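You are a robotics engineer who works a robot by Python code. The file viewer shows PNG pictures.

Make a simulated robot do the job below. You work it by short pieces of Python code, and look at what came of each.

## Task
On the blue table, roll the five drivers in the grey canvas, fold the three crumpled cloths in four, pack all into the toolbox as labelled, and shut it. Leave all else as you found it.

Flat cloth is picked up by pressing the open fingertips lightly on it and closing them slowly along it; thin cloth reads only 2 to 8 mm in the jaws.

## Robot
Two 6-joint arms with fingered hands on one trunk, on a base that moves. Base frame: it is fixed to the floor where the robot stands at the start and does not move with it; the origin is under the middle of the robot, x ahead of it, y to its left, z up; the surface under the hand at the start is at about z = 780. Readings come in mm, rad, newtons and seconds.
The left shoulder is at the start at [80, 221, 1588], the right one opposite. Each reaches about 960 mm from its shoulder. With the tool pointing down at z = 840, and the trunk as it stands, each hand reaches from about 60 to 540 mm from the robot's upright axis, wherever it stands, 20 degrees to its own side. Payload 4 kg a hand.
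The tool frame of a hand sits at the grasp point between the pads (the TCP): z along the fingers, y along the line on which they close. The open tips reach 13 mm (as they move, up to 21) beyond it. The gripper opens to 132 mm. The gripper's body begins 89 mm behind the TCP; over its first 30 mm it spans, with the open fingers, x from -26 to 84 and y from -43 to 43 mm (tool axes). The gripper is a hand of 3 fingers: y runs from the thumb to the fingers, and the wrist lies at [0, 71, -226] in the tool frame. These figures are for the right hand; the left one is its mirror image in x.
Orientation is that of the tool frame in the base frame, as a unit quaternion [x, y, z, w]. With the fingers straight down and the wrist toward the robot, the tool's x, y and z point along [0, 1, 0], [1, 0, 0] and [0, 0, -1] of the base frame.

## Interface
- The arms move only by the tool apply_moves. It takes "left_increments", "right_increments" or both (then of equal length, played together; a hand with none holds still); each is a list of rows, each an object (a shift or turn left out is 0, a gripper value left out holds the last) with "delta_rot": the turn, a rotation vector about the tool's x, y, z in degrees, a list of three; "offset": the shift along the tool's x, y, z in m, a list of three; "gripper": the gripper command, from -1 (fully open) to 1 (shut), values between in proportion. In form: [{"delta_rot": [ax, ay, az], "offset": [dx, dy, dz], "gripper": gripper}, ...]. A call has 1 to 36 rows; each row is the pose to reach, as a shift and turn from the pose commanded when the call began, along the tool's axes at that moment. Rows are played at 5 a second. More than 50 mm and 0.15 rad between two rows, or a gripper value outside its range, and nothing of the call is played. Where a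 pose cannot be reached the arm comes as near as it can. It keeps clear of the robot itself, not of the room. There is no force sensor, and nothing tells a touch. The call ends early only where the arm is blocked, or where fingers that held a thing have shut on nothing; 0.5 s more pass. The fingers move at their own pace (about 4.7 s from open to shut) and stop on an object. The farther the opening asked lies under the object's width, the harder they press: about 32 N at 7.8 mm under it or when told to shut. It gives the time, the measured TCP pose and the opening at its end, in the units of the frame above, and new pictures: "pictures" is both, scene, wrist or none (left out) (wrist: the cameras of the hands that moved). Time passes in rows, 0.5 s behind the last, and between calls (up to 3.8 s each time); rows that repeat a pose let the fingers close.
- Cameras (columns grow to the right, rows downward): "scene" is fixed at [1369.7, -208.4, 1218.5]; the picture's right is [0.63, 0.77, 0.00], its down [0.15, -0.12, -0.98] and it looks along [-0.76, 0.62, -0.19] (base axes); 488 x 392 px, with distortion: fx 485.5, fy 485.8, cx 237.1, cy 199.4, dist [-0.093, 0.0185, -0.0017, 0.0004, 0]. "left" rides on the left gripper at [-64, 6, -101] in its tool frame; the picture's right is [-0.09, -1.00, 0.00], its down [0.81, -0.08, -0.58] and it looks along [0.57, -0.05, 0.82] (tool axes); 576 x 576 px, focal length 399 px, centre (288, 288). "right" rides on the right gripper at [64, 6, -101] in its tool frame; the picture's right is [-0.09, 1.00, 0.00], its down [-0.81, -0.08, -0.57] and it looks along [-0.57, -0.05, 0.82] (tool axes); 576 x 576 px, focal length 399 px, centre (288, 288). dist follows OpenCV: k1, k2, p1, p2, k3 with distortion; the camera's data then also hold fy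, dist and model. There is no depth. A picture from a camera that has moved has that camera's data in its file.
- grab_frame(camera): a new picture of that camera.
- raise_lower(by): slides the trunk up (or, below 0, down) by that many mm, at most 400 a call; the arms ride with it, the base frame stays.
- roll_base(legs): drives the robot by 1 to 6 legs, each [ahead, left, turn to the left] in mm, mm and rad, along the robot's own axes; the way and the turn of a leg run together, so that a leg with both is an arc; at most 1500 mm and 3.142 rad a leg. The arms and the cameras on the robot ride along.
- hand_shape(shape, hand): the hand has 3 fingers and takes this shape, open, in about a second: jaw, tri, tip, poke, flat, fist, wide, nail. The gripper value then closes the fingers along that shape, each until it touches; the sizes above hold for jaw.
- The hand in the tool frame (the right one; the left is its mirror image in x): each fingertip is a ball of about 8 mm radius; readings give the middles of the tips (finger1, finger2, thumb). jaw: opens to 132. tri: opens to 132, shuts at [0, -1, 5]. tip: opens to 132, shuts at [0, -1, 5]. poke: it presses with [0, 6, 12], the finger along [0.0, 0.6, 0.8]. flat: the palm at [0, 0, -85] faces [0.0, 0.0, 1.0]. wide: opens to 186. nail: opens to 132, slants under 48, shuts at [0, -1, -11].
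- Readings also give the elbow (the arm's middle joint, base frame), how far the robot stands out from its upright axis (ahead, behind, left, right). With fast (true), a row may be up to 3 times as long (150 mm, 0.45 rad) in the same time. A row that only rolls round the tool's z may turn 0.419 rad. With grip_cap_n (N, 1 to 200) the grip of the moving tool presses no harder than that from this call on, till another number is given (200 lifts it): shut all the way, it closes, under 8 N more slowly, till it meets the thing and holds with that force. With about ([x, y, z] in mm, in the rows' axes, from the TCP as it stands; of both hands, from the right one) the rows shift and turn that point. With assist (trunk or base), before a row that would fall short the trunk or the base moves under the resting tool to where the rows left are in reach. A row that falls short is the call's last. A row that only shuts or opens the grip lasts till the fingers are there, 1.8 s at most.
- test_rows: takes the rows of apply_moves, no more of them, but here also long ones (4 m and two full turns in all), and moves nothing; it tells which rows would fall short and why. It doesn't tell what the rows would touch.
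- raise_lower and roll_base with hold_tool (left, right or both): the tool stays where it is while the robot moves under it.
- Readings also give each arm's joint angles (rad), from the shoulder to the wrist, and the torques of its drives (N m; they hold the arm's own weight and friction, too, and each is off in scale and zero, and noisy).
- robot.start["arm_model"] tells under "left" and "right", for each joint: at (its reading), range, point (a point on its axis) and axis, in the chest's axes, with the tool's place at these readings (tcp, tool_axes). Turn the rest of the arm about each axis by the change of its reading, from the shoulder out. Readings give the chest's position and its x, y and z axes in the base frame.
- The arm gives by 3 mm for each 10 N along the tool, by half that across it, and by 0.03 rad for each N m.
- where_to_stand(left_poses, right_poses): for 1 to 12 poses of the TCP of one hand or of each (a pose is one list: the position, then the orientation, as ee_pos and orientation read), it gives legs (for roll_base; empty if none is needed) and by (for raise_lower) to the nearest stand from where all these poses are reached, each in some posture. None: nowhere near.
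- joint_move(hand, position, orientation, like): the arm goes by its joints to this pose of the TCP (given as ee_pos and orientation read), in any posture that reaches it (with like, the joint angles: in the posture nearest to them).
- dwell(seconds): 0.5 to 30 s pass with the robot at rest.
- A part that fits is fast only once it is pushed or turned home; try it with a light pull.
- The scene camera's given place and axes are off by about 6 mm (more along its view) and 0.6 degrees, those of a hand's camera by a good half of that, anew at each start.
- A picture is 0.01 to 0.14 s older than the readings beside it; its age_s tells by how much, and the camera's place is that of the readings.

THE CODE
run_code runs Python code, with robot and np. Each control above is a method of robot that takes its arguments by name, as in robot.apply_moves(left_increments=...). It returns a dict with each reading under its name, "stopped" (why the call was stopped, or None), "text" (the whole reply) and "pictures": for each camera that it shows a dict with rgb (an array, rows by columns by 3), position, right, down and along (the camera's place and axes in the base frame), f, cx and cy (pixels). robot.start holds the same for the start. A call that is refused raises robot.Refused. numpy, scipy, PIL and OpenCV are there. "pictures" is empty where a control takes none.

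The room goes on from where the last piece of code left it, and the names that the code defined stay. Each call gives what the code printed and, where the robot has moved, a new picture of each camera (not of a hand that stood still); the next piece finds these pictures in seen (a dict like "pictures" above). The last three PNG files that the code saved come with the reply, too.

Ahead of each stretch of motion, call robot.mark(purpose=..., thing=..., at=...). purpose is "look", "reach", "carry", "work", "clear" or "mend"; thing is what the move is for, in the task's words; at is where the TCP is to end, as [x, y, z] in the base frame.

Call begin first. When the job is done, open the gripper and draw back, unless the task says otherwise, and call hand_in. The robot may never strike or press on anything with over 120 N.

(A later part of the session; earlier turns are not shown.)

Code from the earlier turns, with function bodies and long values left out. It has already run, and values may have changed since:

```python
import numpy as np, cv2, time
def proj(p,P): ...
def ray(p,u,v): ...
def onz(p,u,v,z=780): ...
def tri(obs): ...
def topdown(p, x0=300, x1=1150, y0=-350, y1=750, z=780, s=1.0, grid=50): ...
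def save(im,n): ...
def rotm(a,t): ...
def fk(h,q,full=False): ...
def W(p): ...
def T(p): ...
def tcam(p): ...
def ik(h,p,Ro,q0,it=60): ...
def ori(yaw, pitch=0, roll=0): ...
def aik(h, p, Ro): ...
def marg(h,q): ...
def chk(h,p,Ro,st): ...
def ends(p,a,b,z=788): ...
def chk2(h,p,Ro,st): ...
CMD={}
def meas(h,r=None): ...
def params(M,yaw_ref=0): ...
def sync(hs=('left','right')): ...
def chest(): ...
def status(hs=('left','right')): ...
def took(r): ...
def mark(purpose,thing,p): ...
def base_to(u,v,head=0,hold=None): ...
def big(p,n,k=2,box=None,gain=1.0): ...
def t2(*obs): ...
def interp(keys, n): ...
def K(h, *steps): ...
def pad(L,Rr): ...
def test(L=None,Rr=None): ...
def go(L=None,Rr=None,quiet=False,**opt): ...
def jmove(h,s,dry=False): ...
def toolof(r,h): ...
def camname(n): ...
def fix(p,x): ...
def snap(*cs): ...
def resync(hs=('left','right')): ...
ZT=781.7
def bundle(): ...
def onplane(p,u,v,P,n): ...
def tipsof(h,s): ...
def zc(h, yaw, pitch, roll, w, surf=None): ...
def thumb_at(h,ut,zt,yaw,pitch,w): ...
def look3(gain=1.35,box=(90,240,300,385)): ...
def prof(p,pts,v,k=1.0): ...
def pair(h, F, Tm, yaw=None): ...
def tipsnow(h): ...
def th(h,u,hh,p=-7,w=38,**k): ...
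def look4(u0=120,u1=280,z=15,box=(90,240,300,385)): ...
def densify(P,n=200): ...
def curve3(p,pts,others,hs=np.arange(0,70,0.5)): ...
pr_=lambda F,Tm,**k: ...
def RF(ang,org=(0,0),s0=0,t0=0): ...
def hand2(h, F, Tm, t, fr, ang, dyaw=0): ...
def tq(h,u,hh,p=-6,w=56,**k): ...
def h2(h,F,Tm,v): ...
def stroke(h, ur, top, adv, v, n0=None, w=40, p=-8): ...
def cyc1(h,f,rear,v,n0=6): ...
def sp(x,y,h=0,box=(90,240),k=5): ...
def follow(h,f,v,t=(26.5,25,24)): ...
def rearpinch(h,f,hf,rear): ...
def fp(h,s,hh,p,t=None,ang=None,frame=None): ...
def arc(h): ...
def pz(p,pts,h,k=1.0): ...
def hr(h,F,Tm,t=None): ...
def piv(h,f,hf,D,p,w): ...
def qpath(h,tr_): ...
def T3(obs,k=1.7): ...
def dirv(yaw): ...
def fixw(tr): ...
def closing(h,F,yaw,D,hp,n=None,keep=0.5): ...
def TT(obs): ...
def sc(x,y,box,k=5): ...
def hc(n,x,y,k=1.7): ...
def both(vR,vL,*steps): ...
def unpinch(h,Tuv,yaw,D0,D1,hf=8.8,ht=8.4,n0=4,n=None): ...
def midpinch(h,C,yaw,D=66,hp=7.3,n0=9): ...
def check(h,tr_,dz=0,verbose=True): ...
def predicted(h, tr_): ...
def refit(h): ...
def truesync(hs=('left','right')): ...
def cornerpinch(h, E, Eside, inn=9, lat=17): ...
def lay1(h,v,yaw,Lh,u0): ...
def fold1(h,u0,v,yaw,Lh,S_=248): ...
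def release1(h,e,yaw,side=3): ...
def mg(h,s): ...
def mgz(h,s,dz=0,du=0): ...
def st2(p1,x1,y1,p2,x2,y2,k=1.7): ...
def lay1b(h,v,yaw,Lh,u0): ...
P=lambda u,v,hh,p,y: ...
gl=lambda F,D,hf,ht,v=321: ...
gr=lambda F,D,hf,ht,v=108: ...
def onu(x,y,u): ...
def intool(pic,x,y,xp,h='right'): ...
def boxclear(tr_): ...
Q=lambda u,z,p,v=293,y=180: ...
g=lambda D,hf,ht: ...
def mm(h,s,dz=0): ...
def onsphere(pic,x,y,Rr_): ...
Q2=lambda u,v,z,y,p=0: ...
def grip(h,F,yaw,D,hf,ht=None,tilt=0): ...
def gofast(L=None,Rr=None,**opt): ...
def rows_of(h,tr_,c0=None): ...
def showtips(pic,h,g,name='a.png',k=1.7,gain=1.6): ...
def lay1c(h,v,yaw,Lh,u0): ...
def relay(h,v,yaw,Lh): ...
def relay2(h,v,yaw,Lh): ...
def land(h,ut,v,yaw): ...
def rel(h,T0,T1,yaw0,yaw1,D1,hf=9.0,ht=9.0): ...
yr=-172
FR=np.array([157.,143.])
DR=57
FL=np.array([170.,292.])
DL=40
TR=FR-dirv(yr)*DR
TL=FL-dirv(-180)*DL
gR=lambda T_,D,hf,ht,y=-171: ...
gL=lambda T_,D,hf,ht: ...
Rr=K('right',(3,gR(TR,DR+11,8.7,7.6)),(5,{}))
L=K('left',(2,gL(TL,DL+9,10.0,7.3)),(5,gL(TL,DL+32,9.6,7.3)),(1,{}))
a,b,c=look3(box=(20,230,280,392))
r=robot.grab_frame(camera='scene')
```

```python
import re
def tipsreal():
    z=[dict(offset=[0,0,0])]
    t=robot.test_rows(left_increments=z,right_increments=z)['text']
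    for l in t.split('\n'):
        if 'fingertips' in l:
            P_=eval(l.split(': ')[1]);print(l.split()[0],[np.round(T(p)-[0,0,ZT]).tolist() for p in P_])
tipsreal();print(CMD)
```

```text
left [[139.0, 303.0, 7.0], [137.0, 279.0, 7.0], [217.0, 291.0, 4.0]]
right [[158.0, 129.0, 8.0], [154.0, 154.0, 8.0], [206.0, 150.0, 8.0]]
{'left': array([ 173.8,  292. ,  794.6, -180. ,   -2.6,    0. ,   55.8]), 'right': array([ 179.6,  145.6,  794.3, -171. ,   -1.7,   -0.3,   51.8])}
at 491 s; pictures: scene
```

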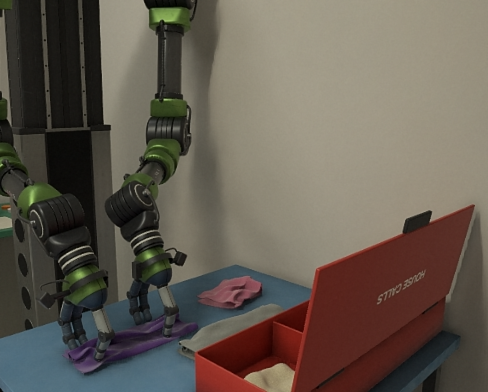

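```python
FR=np.array([155.,142.]);FL=np.array([159.,286.])
Rr=K('right',(2,grip('right',FR,-170,68,8.3,8.7)),(6,grip('right',FR+[0,-1],-170,92,8.3,8.9)),(2,{}))
L=K('left',(2,dict(dz=14,w=48)),(4,grip('left',FL,-180,49,20)),(3,grip('left',FL,-180,49,9.2,8.8)),(1,{}))
print(np.round(Rr,1))
r=go(L,Rr)
a,b,c=look3(box=(20,230,280,392));print(tipsnow('right'),tipsnow('left'));tipsreal()
```

```text
[[ 183.7  146.8  794.4 -170.4   -1.1   -0.2   51.8]
 [ 188.1  147.8  794.6 -170.    -0.5   -0.1   51.8]
 [ 191.   148.2  794.6 -170.    -0.4   -0.1   55.8]
 [ 193.7  148.4  794.7 -170.    -0.4   -0.1   59.8]
 [ 196.2  148.6  794.7 -170.    -0.3   -0.1   63.8]
 [ 198.1  148.8  794.7 -170.    -0.3   -0.    67.8]
 [ 199.5  148.9  794.7 -170.    -0.3   -0.    71.8]
 [ 199.9  148.9  794.7 -170.    -0.2   -0.    75.8]
 [ 199.9  148.9  794.7 -170.    -0.2   -0.    75.8]
 [ 199.9  148.9  794.7 -170.    -0.2   -0.    75.8]]
left: 10 rows, step 8 mm 0.009 rad, margin 0.94, dq 0.02, elbow v 542, bad []
right: 10 rows, step 5 mm 0.016 rad, margin 0.07, dq 0.01, elbow v 124, bad []
left: at [184.6 285.2 795.6] ang [-180.1   -0.6    0.1] err [ 1.4 -0.8  0.5] [-0.1  1.1  0.1] w 33.2 (cmd 33) tips [[-11.8, 24.1, 5.2], [11.8, 23.6, 6.1], [-0.3, -25.1, 4.7]]
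    q [-0.881, 0.017, 0.0, 1.325, -0.639, -0.965, -1.993] tq [-2.37, 11.54, 0.13, 7.14, -0.18, 0.26, 0.11]
right: at [200.  149.  795.2] ang [-170.    -0.5   -0. ] err [0.  0.  0.5] [-0.  -0.2  0. ] w 36.7 (cmd 76) tips [[12.1, 27.8, 5.1], [-11.8, 28.5, 5.2], [-0.5, -23.4, 2.7]]
    q [-0.035, -0.293, 0.0, 1.621, 0.143, -0.646, 2.922] tq [1.35, 2.12, 0.09, 6.13, 0.13, 0.24, -0.1]
t 494.3 chest [-198.4  348.8 1510.7] stopped None
[[174.6, 132.2, 8.6], [169.8, 155.6, 8.6], [222.9, 153.5, 10.6]] [[160.5, 297.0, 9.0], [160.9, 273.4, 8.0], [209.7, 285.4, 9.0]]
left [[160.0, 297.0, 7.0], [160.0, 273.0, 7.0], [209.0, 286.0, 7.0]]
right [[174.0, 132.0, 8.0], [170.0, 155.0, 8.0], [223.0, 152.0, 10.0]]
at 494 s; pictures: scene, right, left, a.png, b.png, c.png
```

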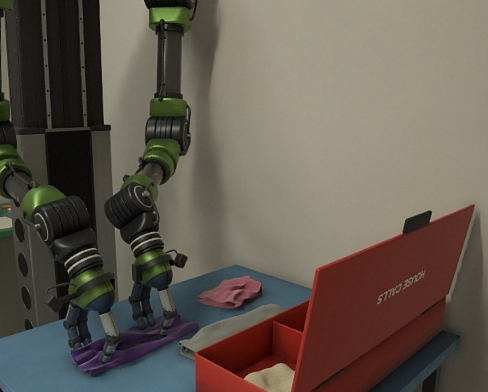

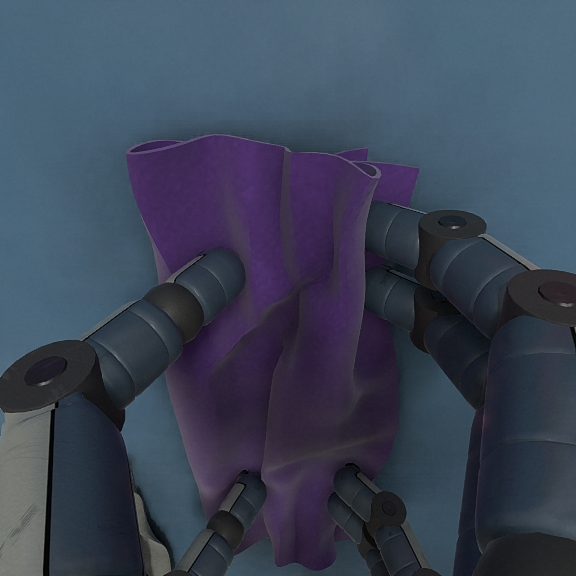

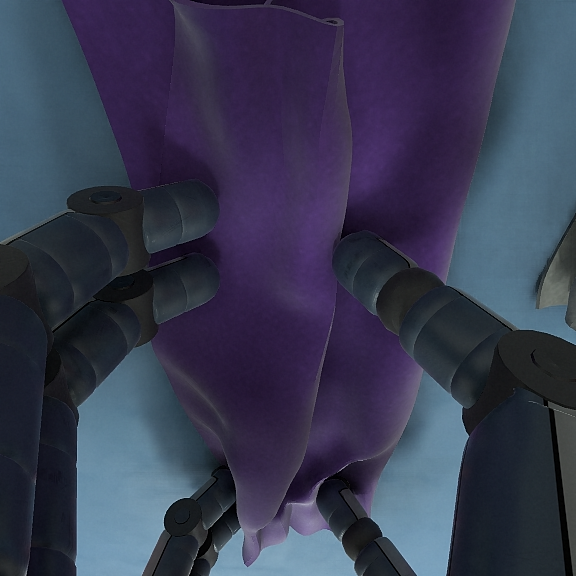

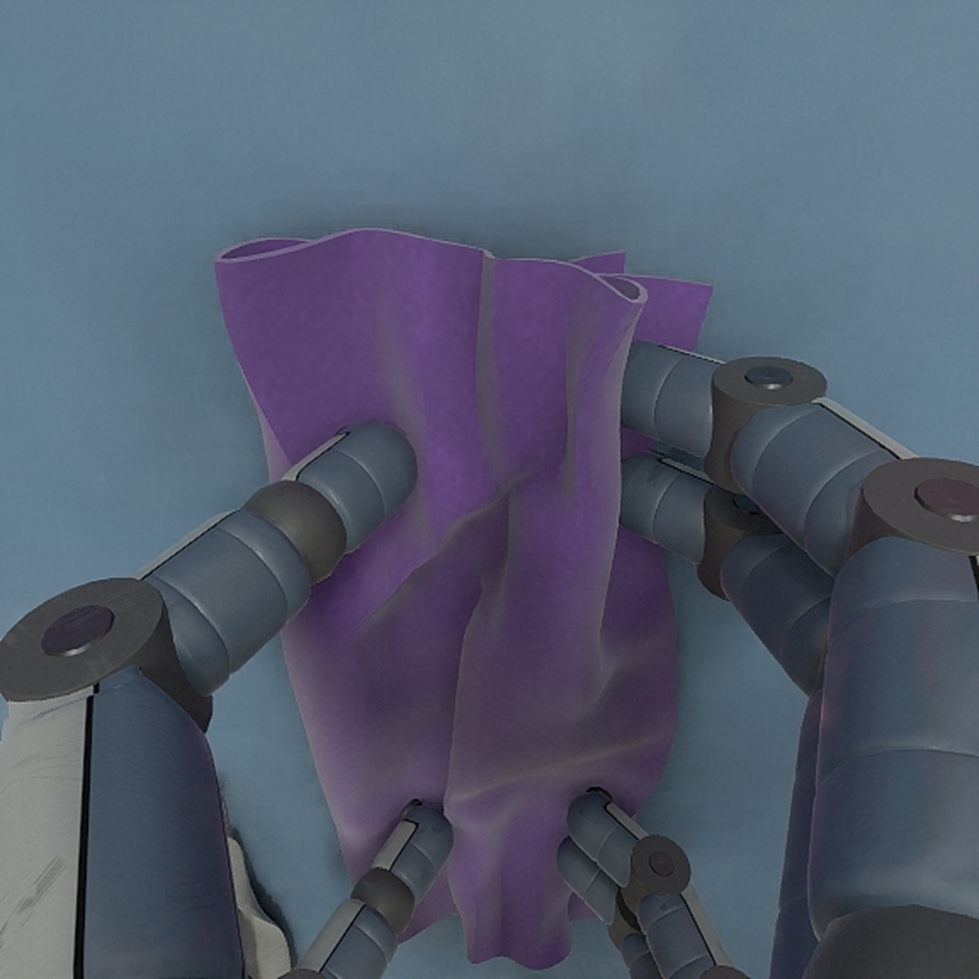

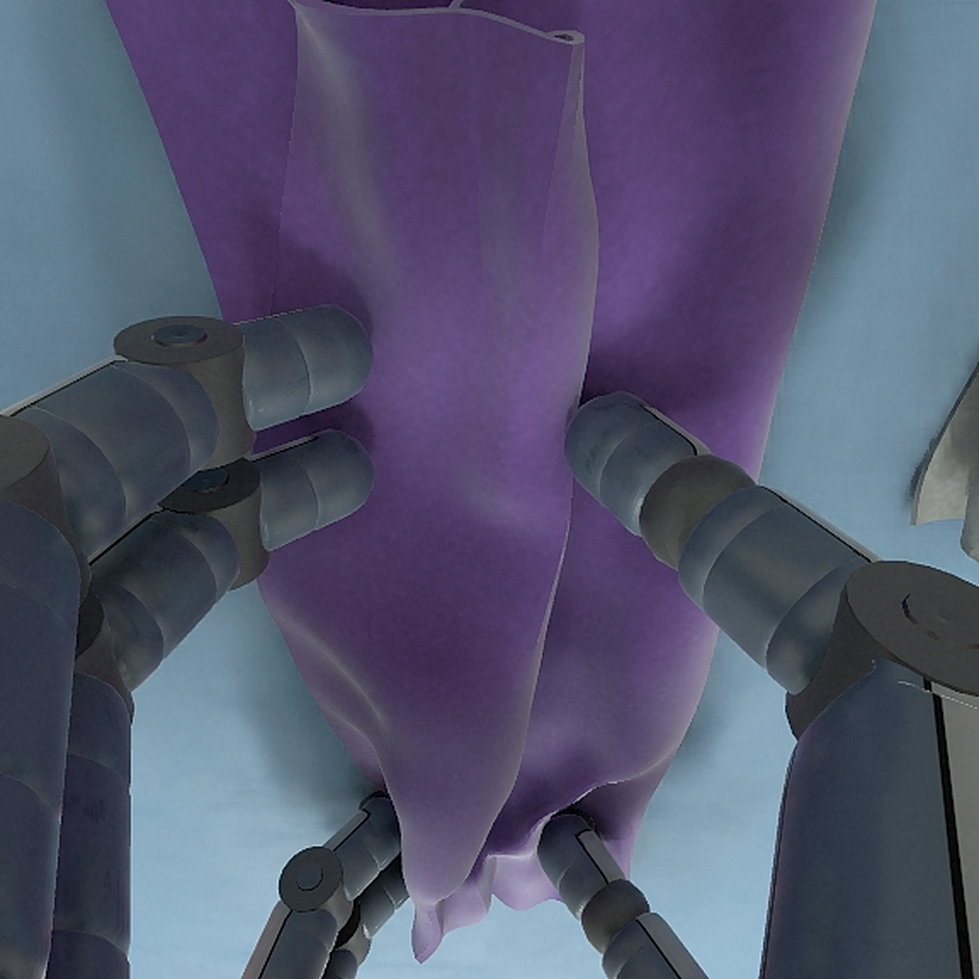

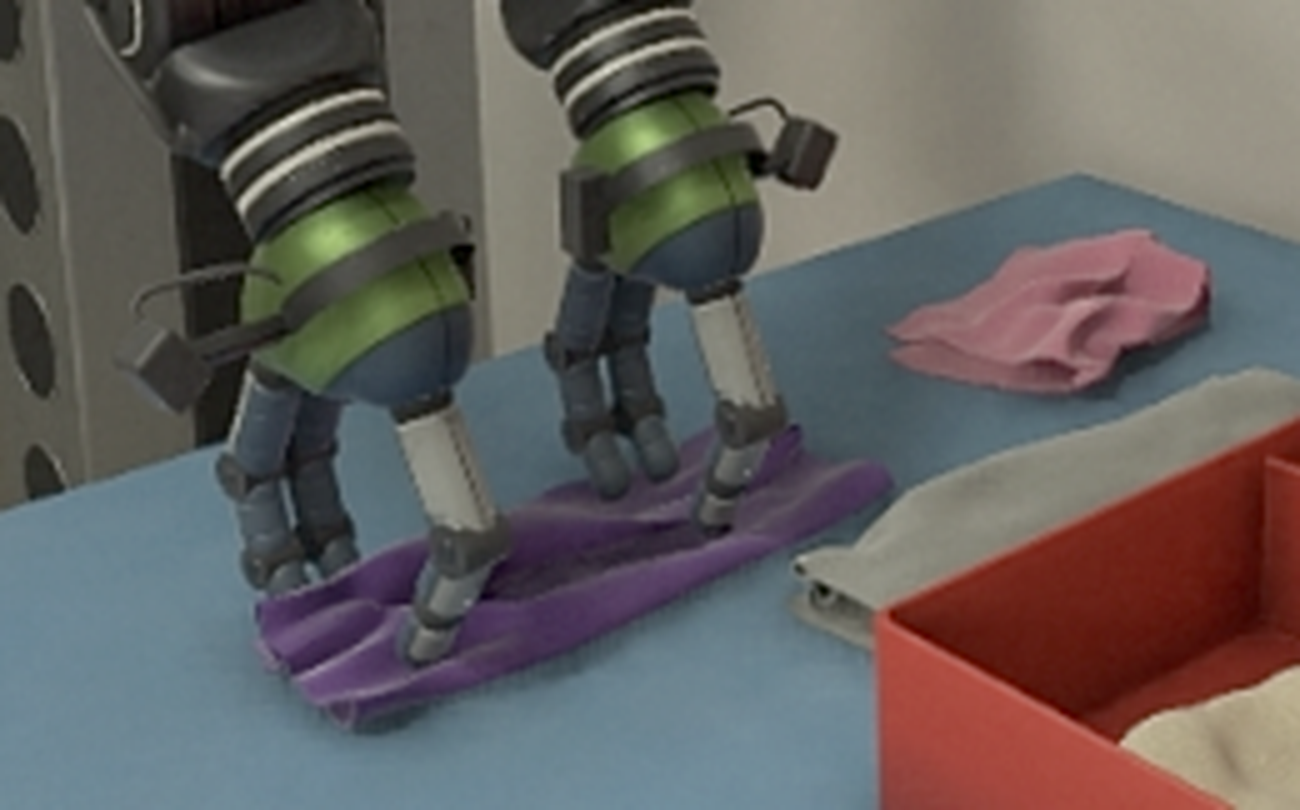

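```python
L=K('left',(8,dict(w=71)),(2,{}))
Rr=K('right',(1,dict(w=41)),(9,{}))
r=go(L,Rr)
a,b,c=look3(box=(20,230,280,392));print(tipsnow('right'),tipsnow('left'));tipsreal()
```

```text
left: 10 rows, step 0 mm 0.000 rad, margin 0.98, dq 0.00, elbow v 532, bad []
right: 10 rows, step 0 mm 0.000 rad, margin 0.08, dq 0.00, elbow v 124, bad []
left: at [183.8 284.9 794.5] ang [-180.1   -0.7    0.1] err [ 0.5 -1.1 -0.6] [-0.1  0.9  0.1] w 40.6 (cmd 71) tips [[-12.2, 26.7, 4.5], [12.5, 27.8, 3.9], [0.4, -25.0, 3.1]]
    q [-0.883, 0.017, 0.0, 1.321, -0.639, -0.963, -1.99] tq [-2.52, 11.51, 0.33, 7.52, -0.37, 0.1, 0.01]
right: at [199.8 148.5 795.1] ang [-170.    -0.5   -0. ] err [-0.1 -0.5  0.4] [-0.  -0.2  0. ] w 42.2 (cmd 41) tips [[12.2, 29.2, 5.2], [-12.4, 28.3, 5.0], [-0.4, -30.3, 3.8]]
    q [-0.033, -0.293, 0.0, 1.621, 0.145, -0.648, 2.918] tq [0.48, 2.02, -0.21, 6.12, 0.14, 0.4, -0.13]
t 497.6 chest [-198.2  348.6 1510.7] stopped None
[[173.1, 131.4, 8.4], [169.7, 155.8, 8.7], [229.5, 154.1, 9.3]] [[157.0, 297.1, 8.7], [155.9, 272.4, 9.2], [208.7, 284.4, 9.4]]
left [[157.0, 297.0, 8.0], [157.0, 273.0, 8.0], [209.0, 286.0, 8.0]]
right [[173.0, 132.0, 8.0], [171.0, 156.0, 8.0], [230.0, 154.0, 9.0]]
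at 498 s; pictures: scene, right, left, a.png, b.png, c.png
```

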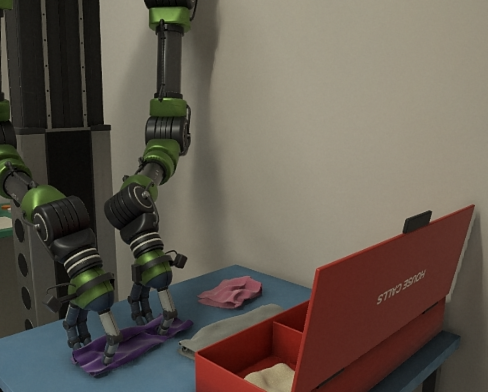

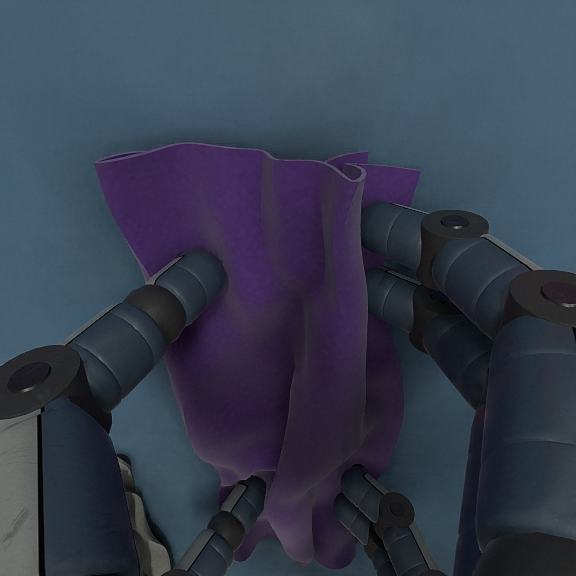

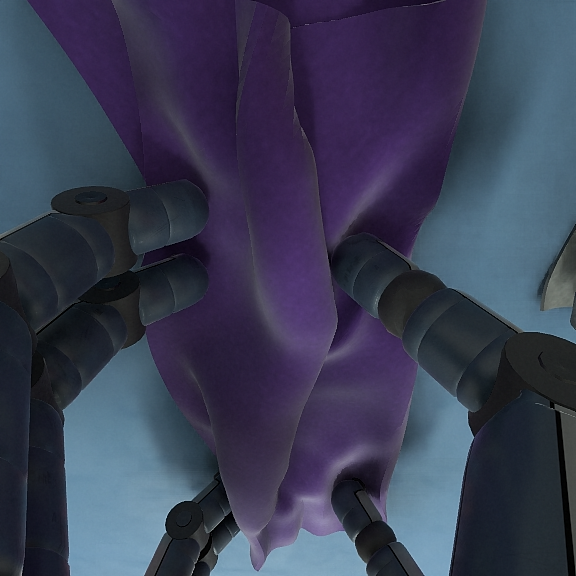

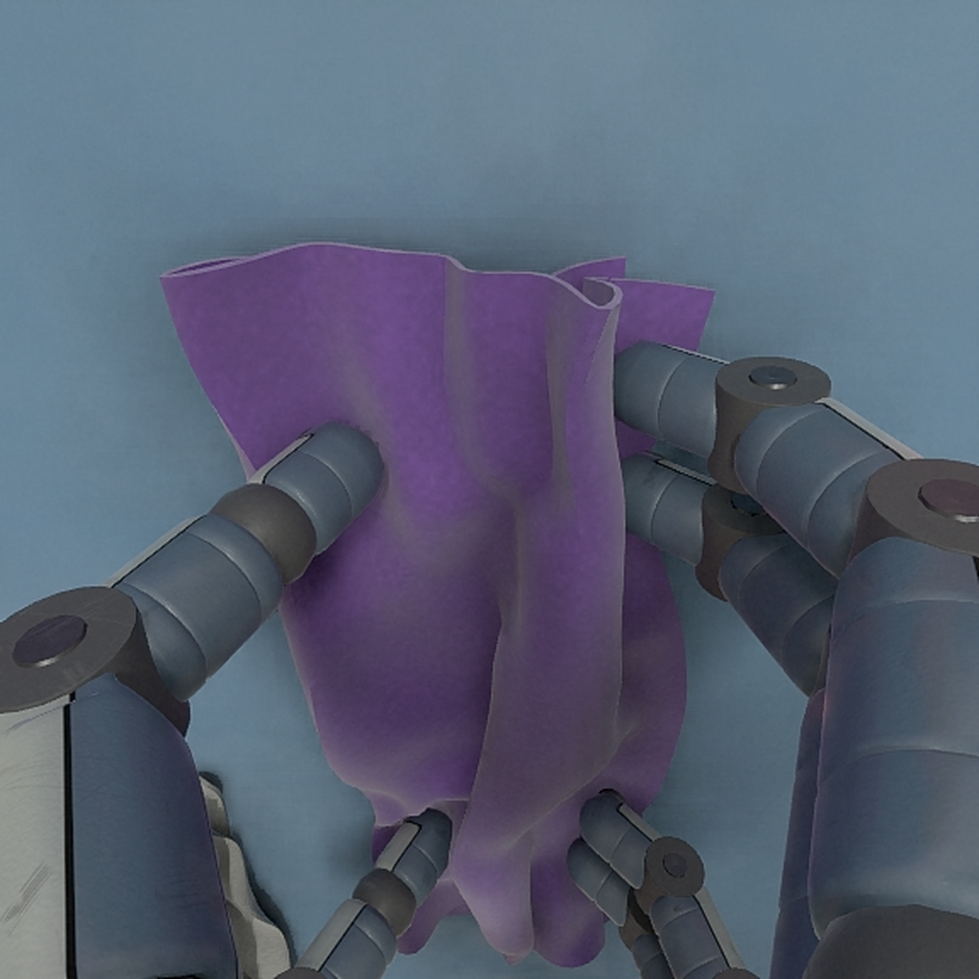

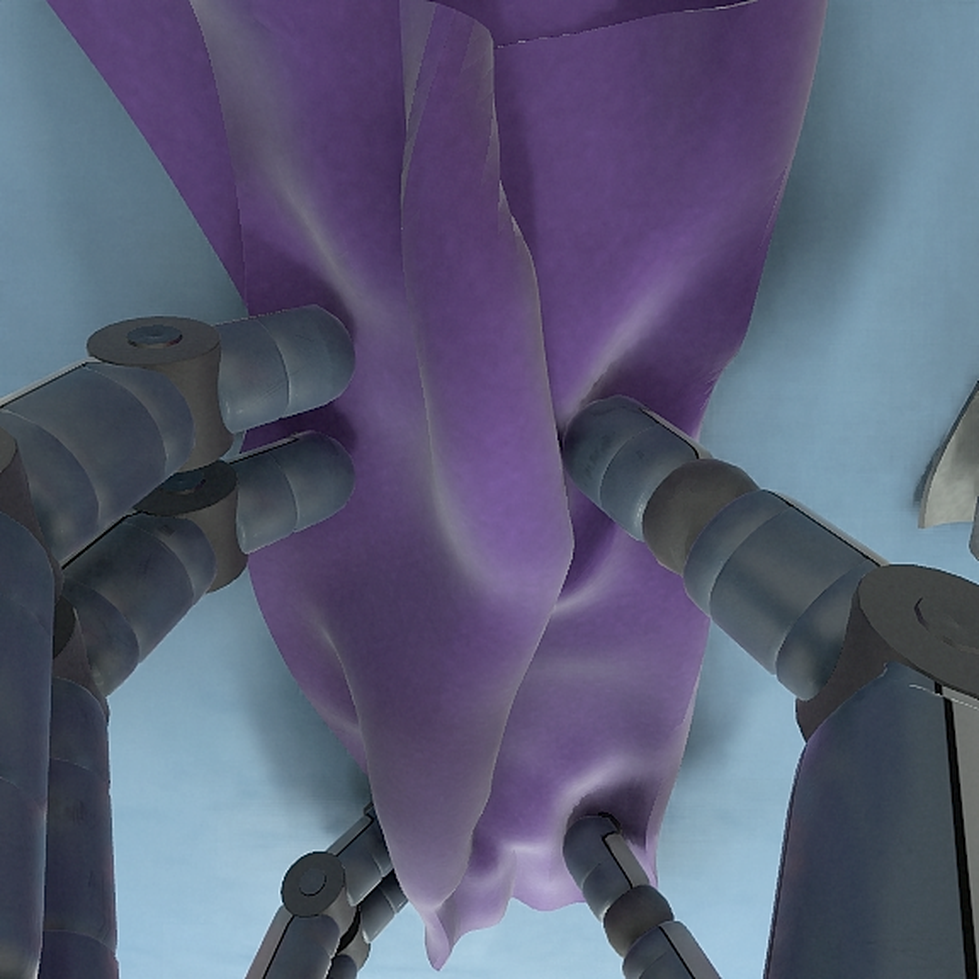

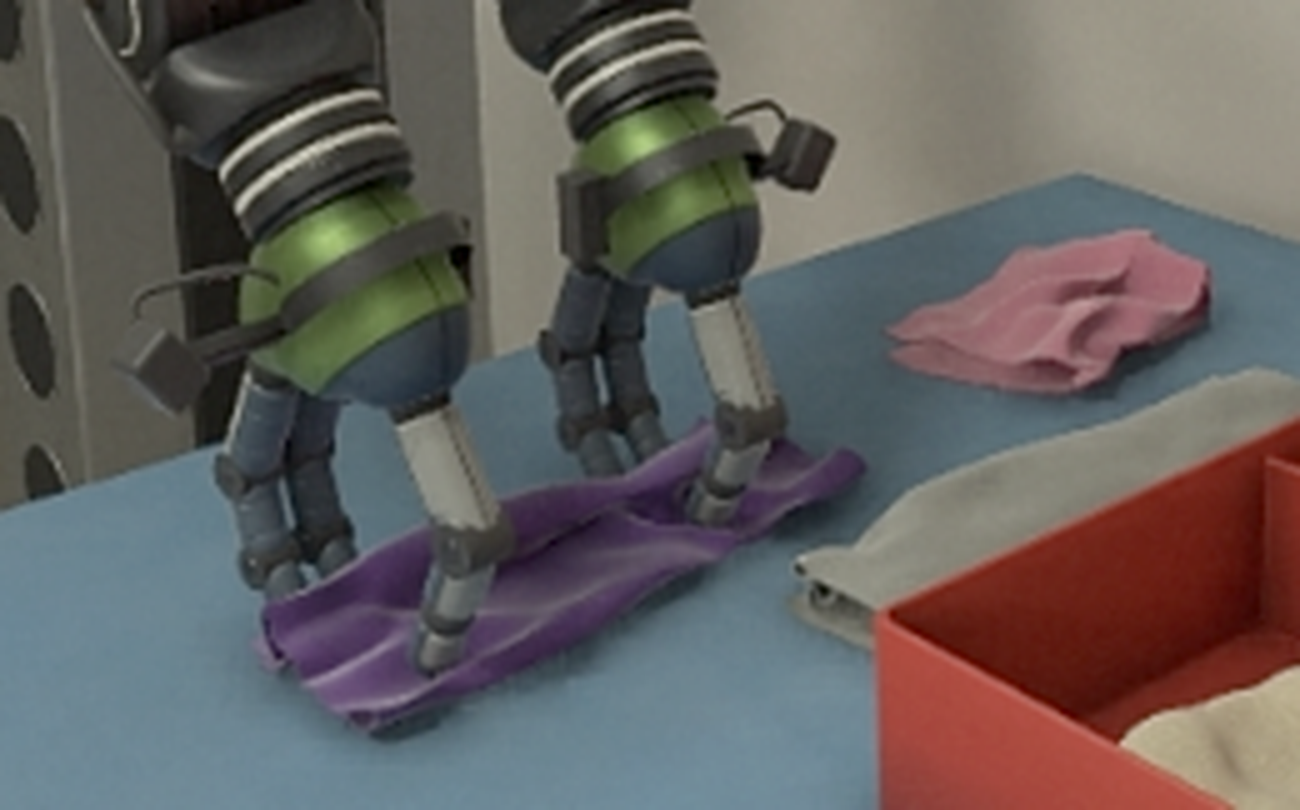

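```python
def pinR(Tt,yaw,ht,D=124,up=8):
    return grip('right',np.array(Tt,float)+dirv(yaw)*D,yaw,D,ht+up,ht)
def strL(F,hf,yaw=-184,D=100,up=12):
    return grip('left',F,yaw,D,hf,hf+up)
def st(h,g):
    c=CMD[h].copy();c[:3]=g['p'];c[3:]=[g['yaw'],g['pitch'],g['roll'],g['w']];return c
for v,yaw in((155,-158),(225,-145),(298,-132)):
    p=st('right',pinR((160,v),yaw,8));
    for u in (195,245):
        s=st('left',strL((u,v+4),8))
        print(v,u,np.round(p),np.round(s),mgz('right',p[:6],0).min(),mgz('right',p[:6],-85).min(),mgz('left',s[:6],0),mgz('left',s[:6],-85).min())
        up=np.array([0,0,30,0,0,0,0])
        t=robot.test_rows(left_increments=rows_of('left',[CMD['left']+up,s+up,s]),right_increments=rows_of('right',[CMD['right']+up,p+up,p]))['text'];print('   ',t.split('\n')[0][:300])
```

```text
155 195 [ 102.  132.  798. -158.   -4.   -2.  108.] [ 244.  156.  800. -184.    6.   -0.   84.] 0.55 0.44 [0.9 1.6 0.4 2.  1.2 1.3] 0.88
    left hand would fall short: row 2 (row 2: the arm would meet the other arm; short by 22.0 mm and 0.017 rad; the last pose is in reach with the trunk moved by -250.0 mm; with assist the robot looks for a place from which the rows are in reach)
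155 245 [ 102.  132.  798. -158.   -4.   -2.  108.] [ 294.  156.  800. -184.    6.   -0.   84.] 0.55 0.44 [1.  1.6 0.1 1.9 1.3 1.4] 0.73
    every row is in reach
225 195 [ 109.  189.  798. -145.   -3.   -2.  108.] [ 244.  226.  800. -184.    6.   -0.   84.] 0.51 0.41 [1.  1.4 0.8 2.1 1.2 1.1] 0.87
    every row is in reach
225 245 [ 109.  189.  798. -145.   -3.   -2.  108.] [ 294.  226.  800. -184.    6.   -0.   84.] 0.51 0.41 [1.1 1.5 0.6 2.1 1.3 1.1] 0.82
    every row is in reach
298 195 [ 118.  252.  798. -132.   -3.   -3.  108.] [ 244.  299.  800. -184.    6.   -0.   84.] 0.5 0.4 [1.1 1.2 1.  2.1 1.2 0.9] 0.74
    every row is in reach
298 245 [ 118.  252.  798. -132.   -3.   -3.  108.] [ 294.  299.  800. -184.    6.   -0.   84.] 0.5 0.4 [1.2 1.3 0.8 2.2 1.3 0.9] 0.66
    every row is in reach
at 498 s; pictures: scene
```

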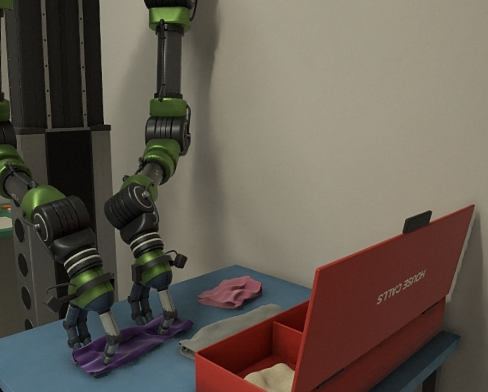

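```python
def pinR(Tt,yaw,ht,D=142,up=8):
    return grip('right',np.array(Tt,float)+dirv(yaw)*D,yaw,D,ht+up,ht)
def strL(F,hf,yaw=-184,D=120,up=14):
    return grip('left',F,yaw,D,hf,hf+up)
Rr=K('right',(2,dict(dz=26,du=-4,w=42)),(8,pinR((160,152),-145,40)),(4,{}))
L=K('left',(2,dict(dz=28,w=42)),(4,dict(p=[250,270,ZT+52],w=66)),(8,strL((212,172),42)))
print(np.round(Rr[[1,5,9]]),np.round(L[[1,5,9,13]]))
mark('mend','purple cloth',L[-1][:3])
test(L,Rr)
```

```text
[[ 196.  149.  821. -170.   -0.   -0.   42.]
 [ 146.  130.  828. -157.   -2.   -1.   84.]
 [ 102.  111.  830. -145.   -3.   -2.  126.]] [[ 183.  286.  823. -180.   -2.    0.   42.]
 [ 250.  270.  834. -180.   -2.    0.   66.]
 [ 264.  217.  835. -182.    2.   -0.   85.]
 [ 271.  168.  835. -184.    6.   -0.  104.]]
left: 14 rows, step 23 mm 0.027 rad, margin 0.62, dq 0.06, elbow v 539, bad []
right: 14 rows, step 18 mm 0.081 rad, margin 0.06, dq 0.17, elbow v 164, bad []
right hand would fall short: row 9, 10, 11, 12, 13, 14 (row 9: the arm would meet the robot's body; short by 4.0 mm and 0.017 rad; the last pose is in reach with the trunk moved by 50.0 mm; with assist the robot looks for a place from which the rows are in reach)
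left fingertips at the last pose, as now bent (base frame): [[663.0, 114.0, 827.0], [664.0, 90.0, 827.0], [715.0, 104.0, 835.0]]
right fingertips at the last pose, as now bent (base frame): [[514.0, 0.0, 827.0], [499.0, 19.0, 827.0], [551.0, 48.0, 824.0]]
at 498 s; pictures: scene
```

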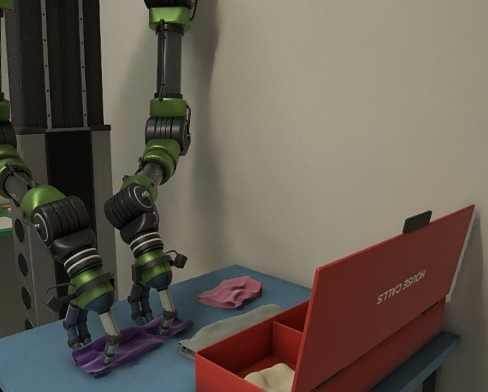

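```python
Rr=K('right',(2,dict(dz=26,du=-4,w=42)),(8,pinR((162,156),-158,40,138)),(4,{}))
L=K('left',(2,dict(dz=28,w=42)),(4,dict(p=[250,270,ZT+52],w=66)),(8,strL((214,172),42)))
print(mgz('left',st('left',strL((255,165),8))[:6],0))
t=robot.test_rows(left_increments=rows_of('left',L),right_increments=rows_of('right',Rr))['text'];print(t[:300])
if t.startswith('every'):
    r=go(L,Rr)
    a,b,c=look3(box=(20,230,280,392));print(tipsnow('right'),tipsnow('left'))
```

```text
None
every row is in reach
left fingertips at the last pose, as now bent (base frame): [[665.0, 114.0, 827.0], [666.0, 90.0, 827.0], [717.0, 104.0, 835.0]]
right fingertips at the last pose, as now bent (base frame): [[502.0, 23.0, 827.0], [492.0, 44.0, 827.0], [549.0, 61.0, 824.0]]
left: 14 rows, step 23 mm 0.027 rad, margin 0.62, dq 0.06, elbow v 539, bad []
right: 14 rows, step 18 mm 0.040 rad, margin 0.06, dq 0.09, elbow v 143, bad []
left: at [272.7 166.4 834.4] ang [-183.8    7.    -0.1] err [ 0.1 -1.5 -0.6] [0.2 0.8 0.3] w 105.4 (cmd 104) tips [[-11.9, 58.8, 6.0], [12.5, 60.1, 5.9], [-0.4, -61.3, 4.0]]
    q [-0.935, 0.379, 0.0, 0.929, -0.81, -0.887, -1.878] tq [-2.92, 23.01, 0.25, 8.89, -0.6, 0.14, 0.09]
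right: at [ 98.3 129.3 829.6] ang [-158.2   -3.2   -1.4] err [ 0.5 -0.8 -0.5] [-0.2  0.2 -0. ] w 122.7 (cmd 122) tips [[11.7, 69.4, 6.8], [-11.3, 70.0, 6.0], [-0.4, -70.2, 4.5]]
    q [0.113, -0.543, 0.0, 1.899, 0.391, -0.817, 2.456] tq [0.91, -1.4, -0.79, 5.99, 0.33, 0.22, 0.04]
t 501.1 chest [-197.7  347.7 1510.6] stopped None
[[37.9, 92.6, 45.4], [28.9, 113.7, 46.2], [162.9, 155.6, 39.1]] [[216.0, 182.1, 39.7], [213.1, 157.9, 39.5], [333.9, 162.7, 56.2]]
at 501 s; pictures: scene, right, left, a.png, b.png, c.png
```

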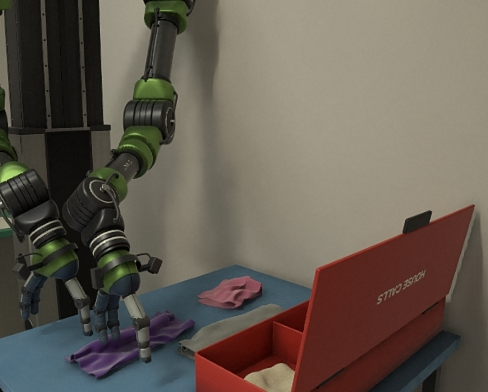

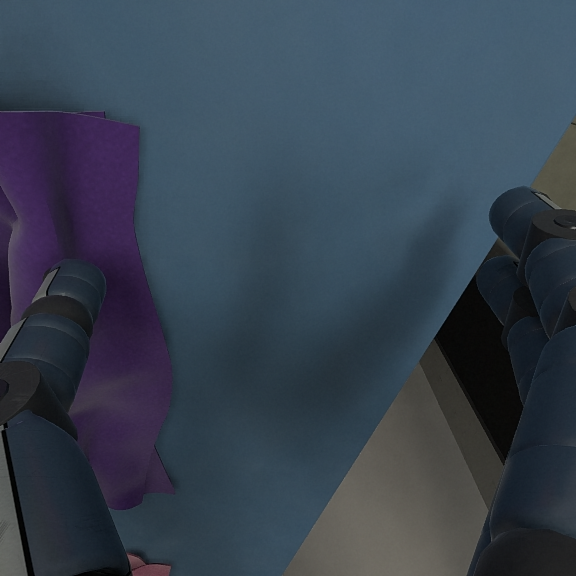

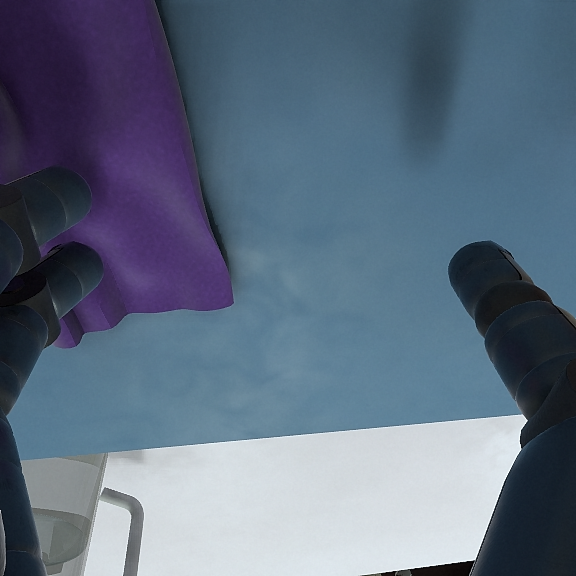

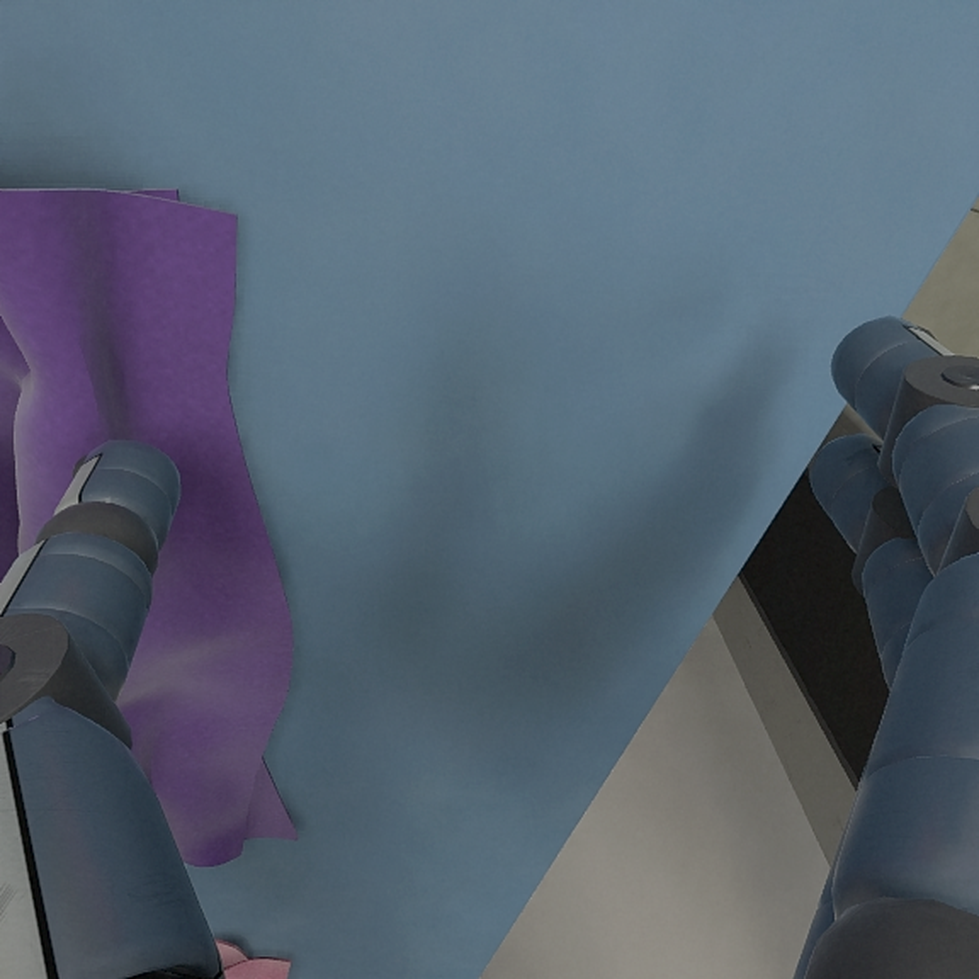

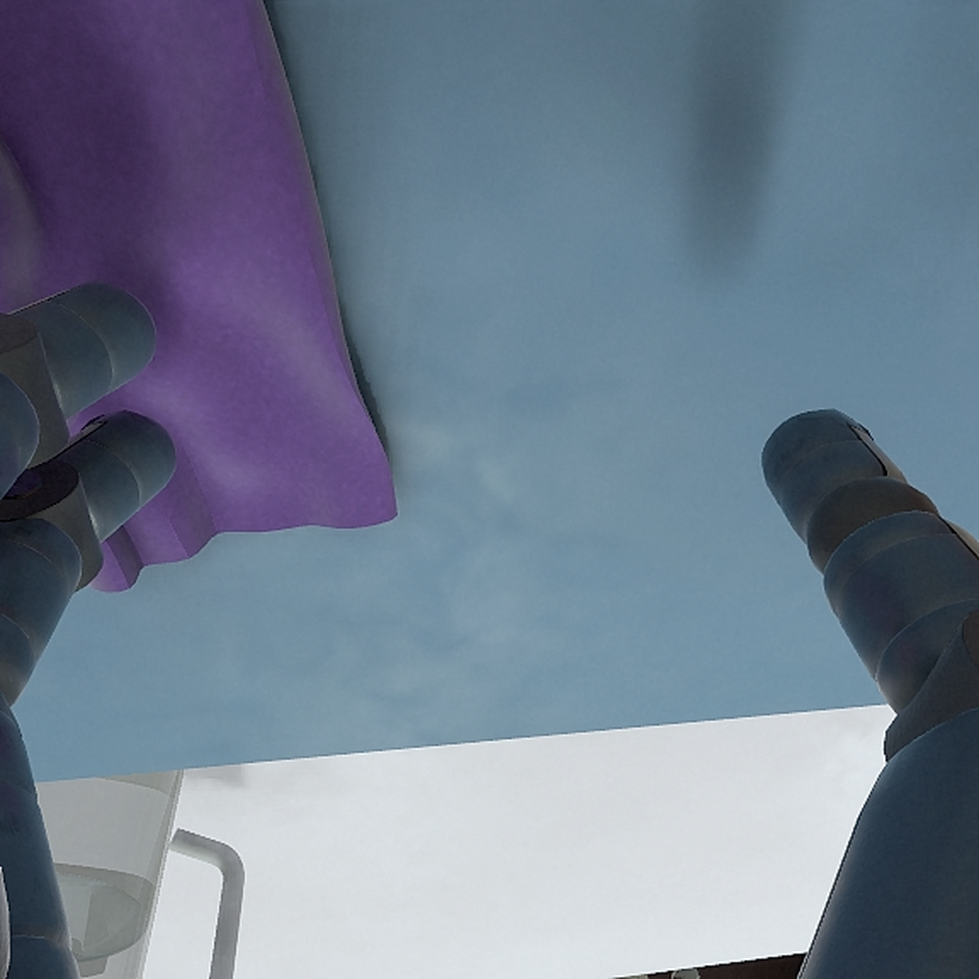

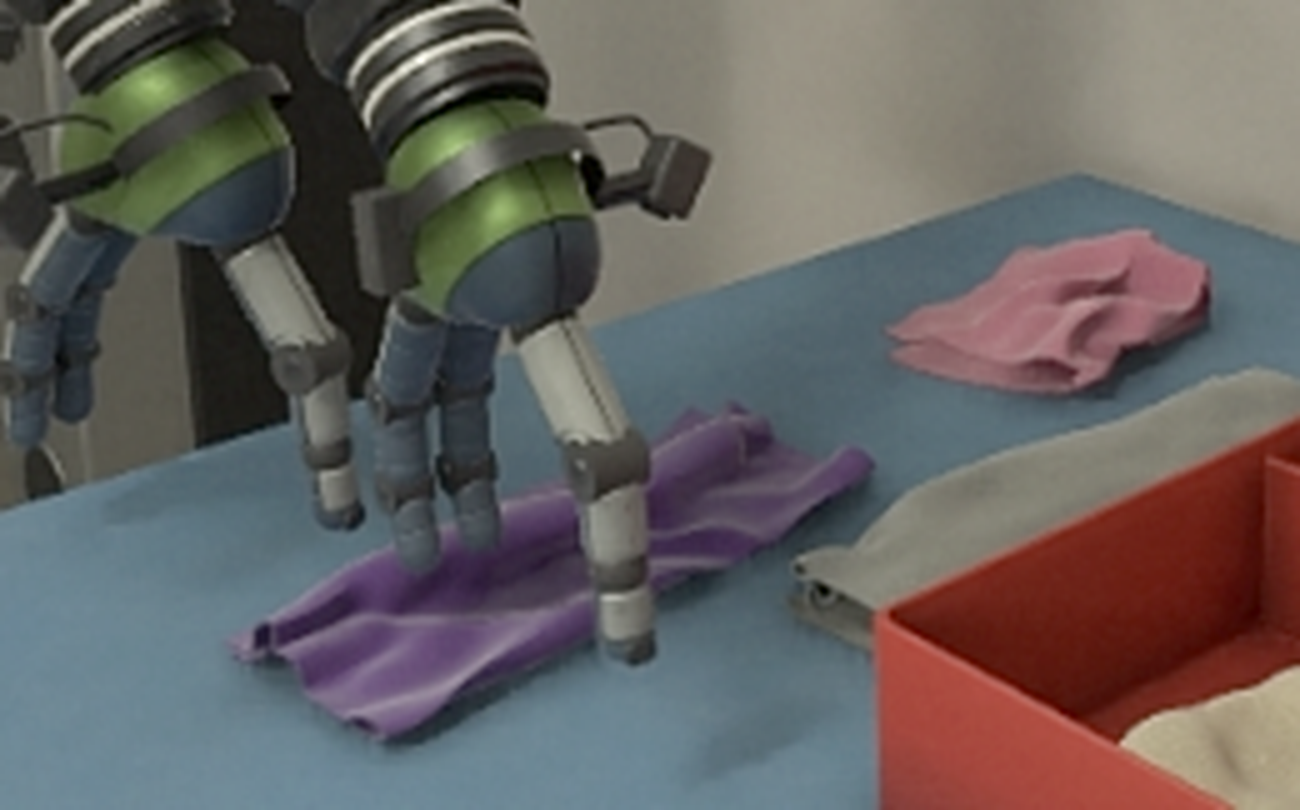

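```python
print('flap edge',pz(a,[(238,215),(229,380),(262,520),(293,640),(263,755),(243,850)],3,1.7))
print('low corners',pz(a,[(178,190),(298,838)],1,1.7))
print('pleat crest',pz(a,[(0,315),(30,375),(15,450),(18,550)],18,1.7))
print('fold',pz(b,[(398,515),(385,445),(345,340),(305,150),(263,0)],4,1.7), 'waves',pz(b,[(215,535),(140,568),(110,590)],10,1.7))
for up in(14,24,34):
  for u,v in((245,165),(255,165),(255,175)):
    s=st('left',strL((u,v),8,up=up));print(up,u,v,np.round(s[4]),mgz('left',s[:6],0),mgz('left',s[:6],-30))
im=topdown(a,90,290,70,380,ZT+3,3);save(np.clip(im*1.6,0,255).astype(np.uint8),'a.png')
big(c,'c.png',9,(55,300,205,385),gain=1.7)
```

```text
flap edge [[156.0, 110.0], [155.0, 147.0], [144.0, 187.0], [130.0, 231.0], [133.0, 291.0], [134.0, 355.0]]
low corners [[168.0, 109.0], [114.0, 347.0]]
pleat crest [[195.0, 136.0], [191.0, 148.0], [195.0, 168.0], [197.0, 197.0]]
fold [[258.0, 116.0], [256.0, 138.0], [249.0, 166.0], [245.0, 204.0], [241.0, 227.0]] waves [[213.0, 117.0], [193.0, 108.0], [183.0, 101.0]]
14 245 165 6.0 [1.  1.6 0.1 1.9 1.3 1.4] [1.  1.6 0.4 2.  1.2 1.1]
14 255 165 6.0 None [1.  1.6 0.4 2.  1.2 1.1]
14 255 175 6.0 [1.  1.6 0.1 1.9 1.4 1.3] [1.  1.6 0.4 2.  1.2 1.1]
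24 245 165 11.0 [1.  1.6 0.2 1.8 1.3 1.4] [1.  1.6 0.5 1.9 1.2 1.2]
24 255 165 11.0 [1.  1.6 0.2 1.8 1.3 1.5] [1.  1.6 0.5 1.9 1.2 1.2]
24 255 175 11.0 [1.  1.6 0.3 1.8 1.3 1.4] [1.  1.6 0.5 1.9 1.2 1.2]
34 245 165 16.0 [0.9 1.6 0.3 1.7 1.3 1.5] [0.9 1.6 0.6 1.8 1.2 1.3]
34 255 165 16.0 [0.9 1.6 0.3 1.6 1.3 1.5] [0.9 1.6 0.5 1.8 1.2 1.3]
34 255 175 16.0 [1.  1.6 0.3 1.7 1.3 1.5] [1.  1.6 0.6 1.8 1.2 1.3]
at 501 s; pictures: a.png, c.png
```

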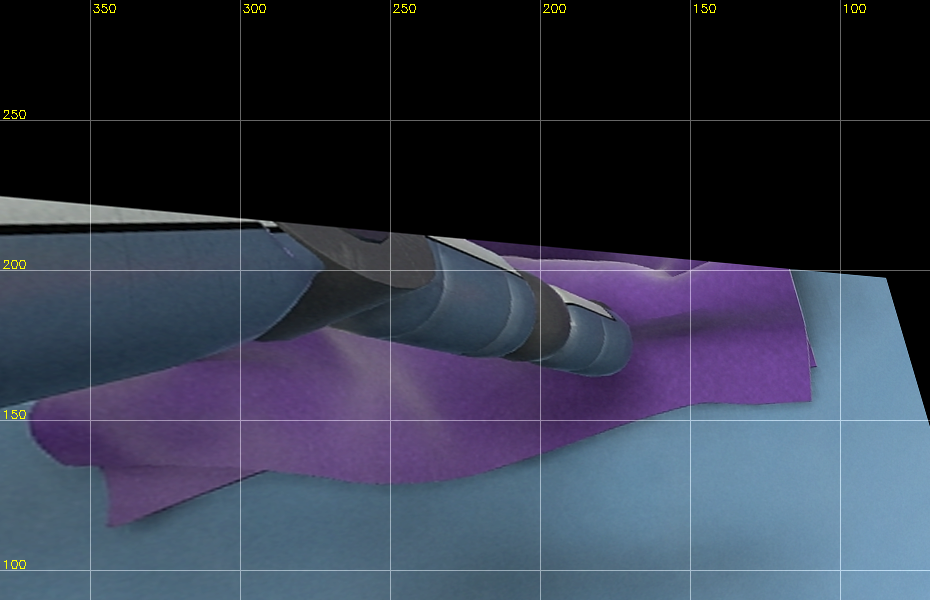

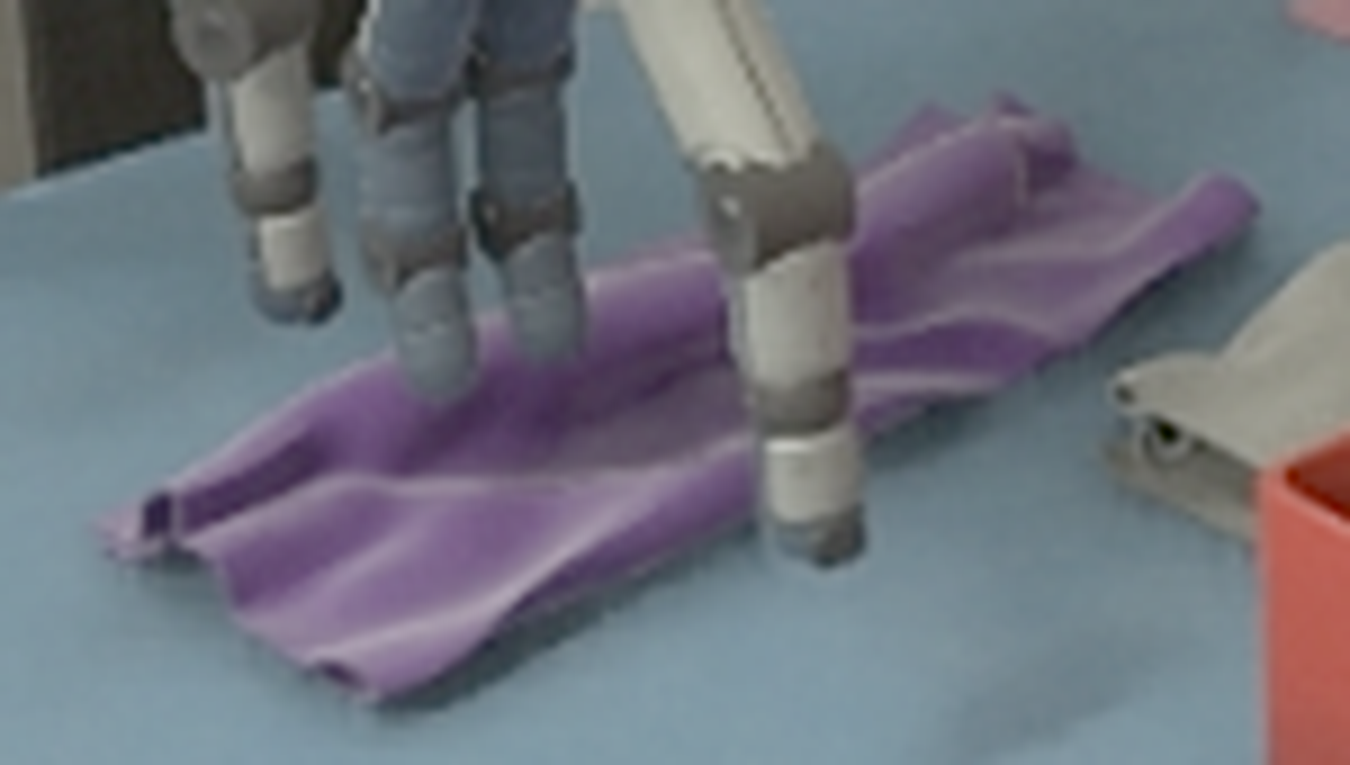

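```python
Rr=K('right',(3,pinR((170,160),-158,7.4,138)),(9,{}))
L=K('left',(1,strL((213,167),32,up=10)),(3,strL((212,163),9.6,up=9)),(7,strL((252,165),9.4,up=25)),(1,{}))
print(np.round(L,1))
t=robot.test_rows(left_increments=rows_of('left',L),right_increments=rows_of('right',Rr))['text'];print(t[:300])
if t.startswith('every'):
    mark('work','purple cloth',L[-1][:3])
    r=go(L,Rr)
    a,b,c=look3(box=(20,230,280,392));print(tipsnow('right'),tipsnow('left'))
```

```text
[[ 271.9  162.9  823.1 -184.     4.3   -0.3  103.8]
 [ 271.5  160.8  812.8 -184.     4.    -0.3  103.8]
 [ 271.1  159.4  803.9 -184.     3.9   -0.3  103.8]
 [ 271.   158.9  800.2 -184.     3.8   -0.3  103.8]
 [ 273.1  159.   800.6 -184.     4.2   -0.3  103.8]
 [ 278.6  159.3  801.7 -184.     5.3   -0.4  103.8]
 [ 286.1  159.7  803.2 -184.     6.8   -0.5  103.8]
 [ 294.2  160.2  804.8 -184.1    8.5   -0.6  103.8]
 [ 301.7  160.6  806.3 -184.1   10.    -0.7  103.8]
 [ 307.2  160.9  807.4 -184.1   11.1   -0.8  103.8]
 [ 309.3  161.   807.8 -184.1   11.5   -0.8  103.8]
 [ 309.3  161.   807.8 -184.1   11.5   -0.8  103.8]]
every row is in reach
left fingertips at the last pose, as now bent (base frame): [[673.0, 110.0, 789.0], [673.0, 86.0, 789.0], [790.0, 103.0, 817.0]]
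right fingertips at the last pose, as now bent (base frame): [[475.0, 9.0, 796.0], [463.0, 30.0, 797.0], [591.0, 85.0, 789.0]]
left: 12 rows, step 13 mm 0.034 rad, margin 0.23, dq 0.08, elbow v 416, bad []
right: 12 rows, step 15 mm 0.000 rad, margin 0.53, dq 0.06, elbow v 140, bad []
left: at [310.3 159.7 808.7] ang [-183.8   12.5   -0.6] err [ 1.  -1.3  0.9] [0.2 1.  0.2] w 105.4 (cmd 104) tips [[-12.2, 59.8, 5.9], [12.5, 60.1, 5.9], [-0.4, -61.3, 4.0]]
    q [-0.913, 0.536, 0.0, 0.55, -1.115, -0.726, -1.55] tq [-2.22, 22.69, 0.21, 7.33, -0.32, -0.05, 0.06]
right: at [106.9 133.5 798.1] ang [-158.3   -3.    -1.5] err [ 1.1 -0.6  0.6] [-0.3  0.5 -0.1] w 122.7 (cmd 122) tips [[11.7, 69.4, 6.8], [-11.3, 70.0, 6.0], [-0.4, -71.0, 3.7]]
    q [0.087, -0.496, 0.0, 1.773, 0.408, -0.731, 2.445] tq [0.71, -2.24, -1.43, 5.05, 0.19, -0.03, -0.08]
t 504.1 chest [-197.8  347.7 1510.7] stopped None
[[46.5, 96.8, 13.7], [37.5, 118.0, 14.4], [172.4, 159.9, 8.6]] [[254.1, 175.7, 8.3], [252.2, 151.1, 8.2], [370.9, 156.1, 36.4]]
at 504 s; pictures: scene, right, left, a.png, b.png, c.png
```

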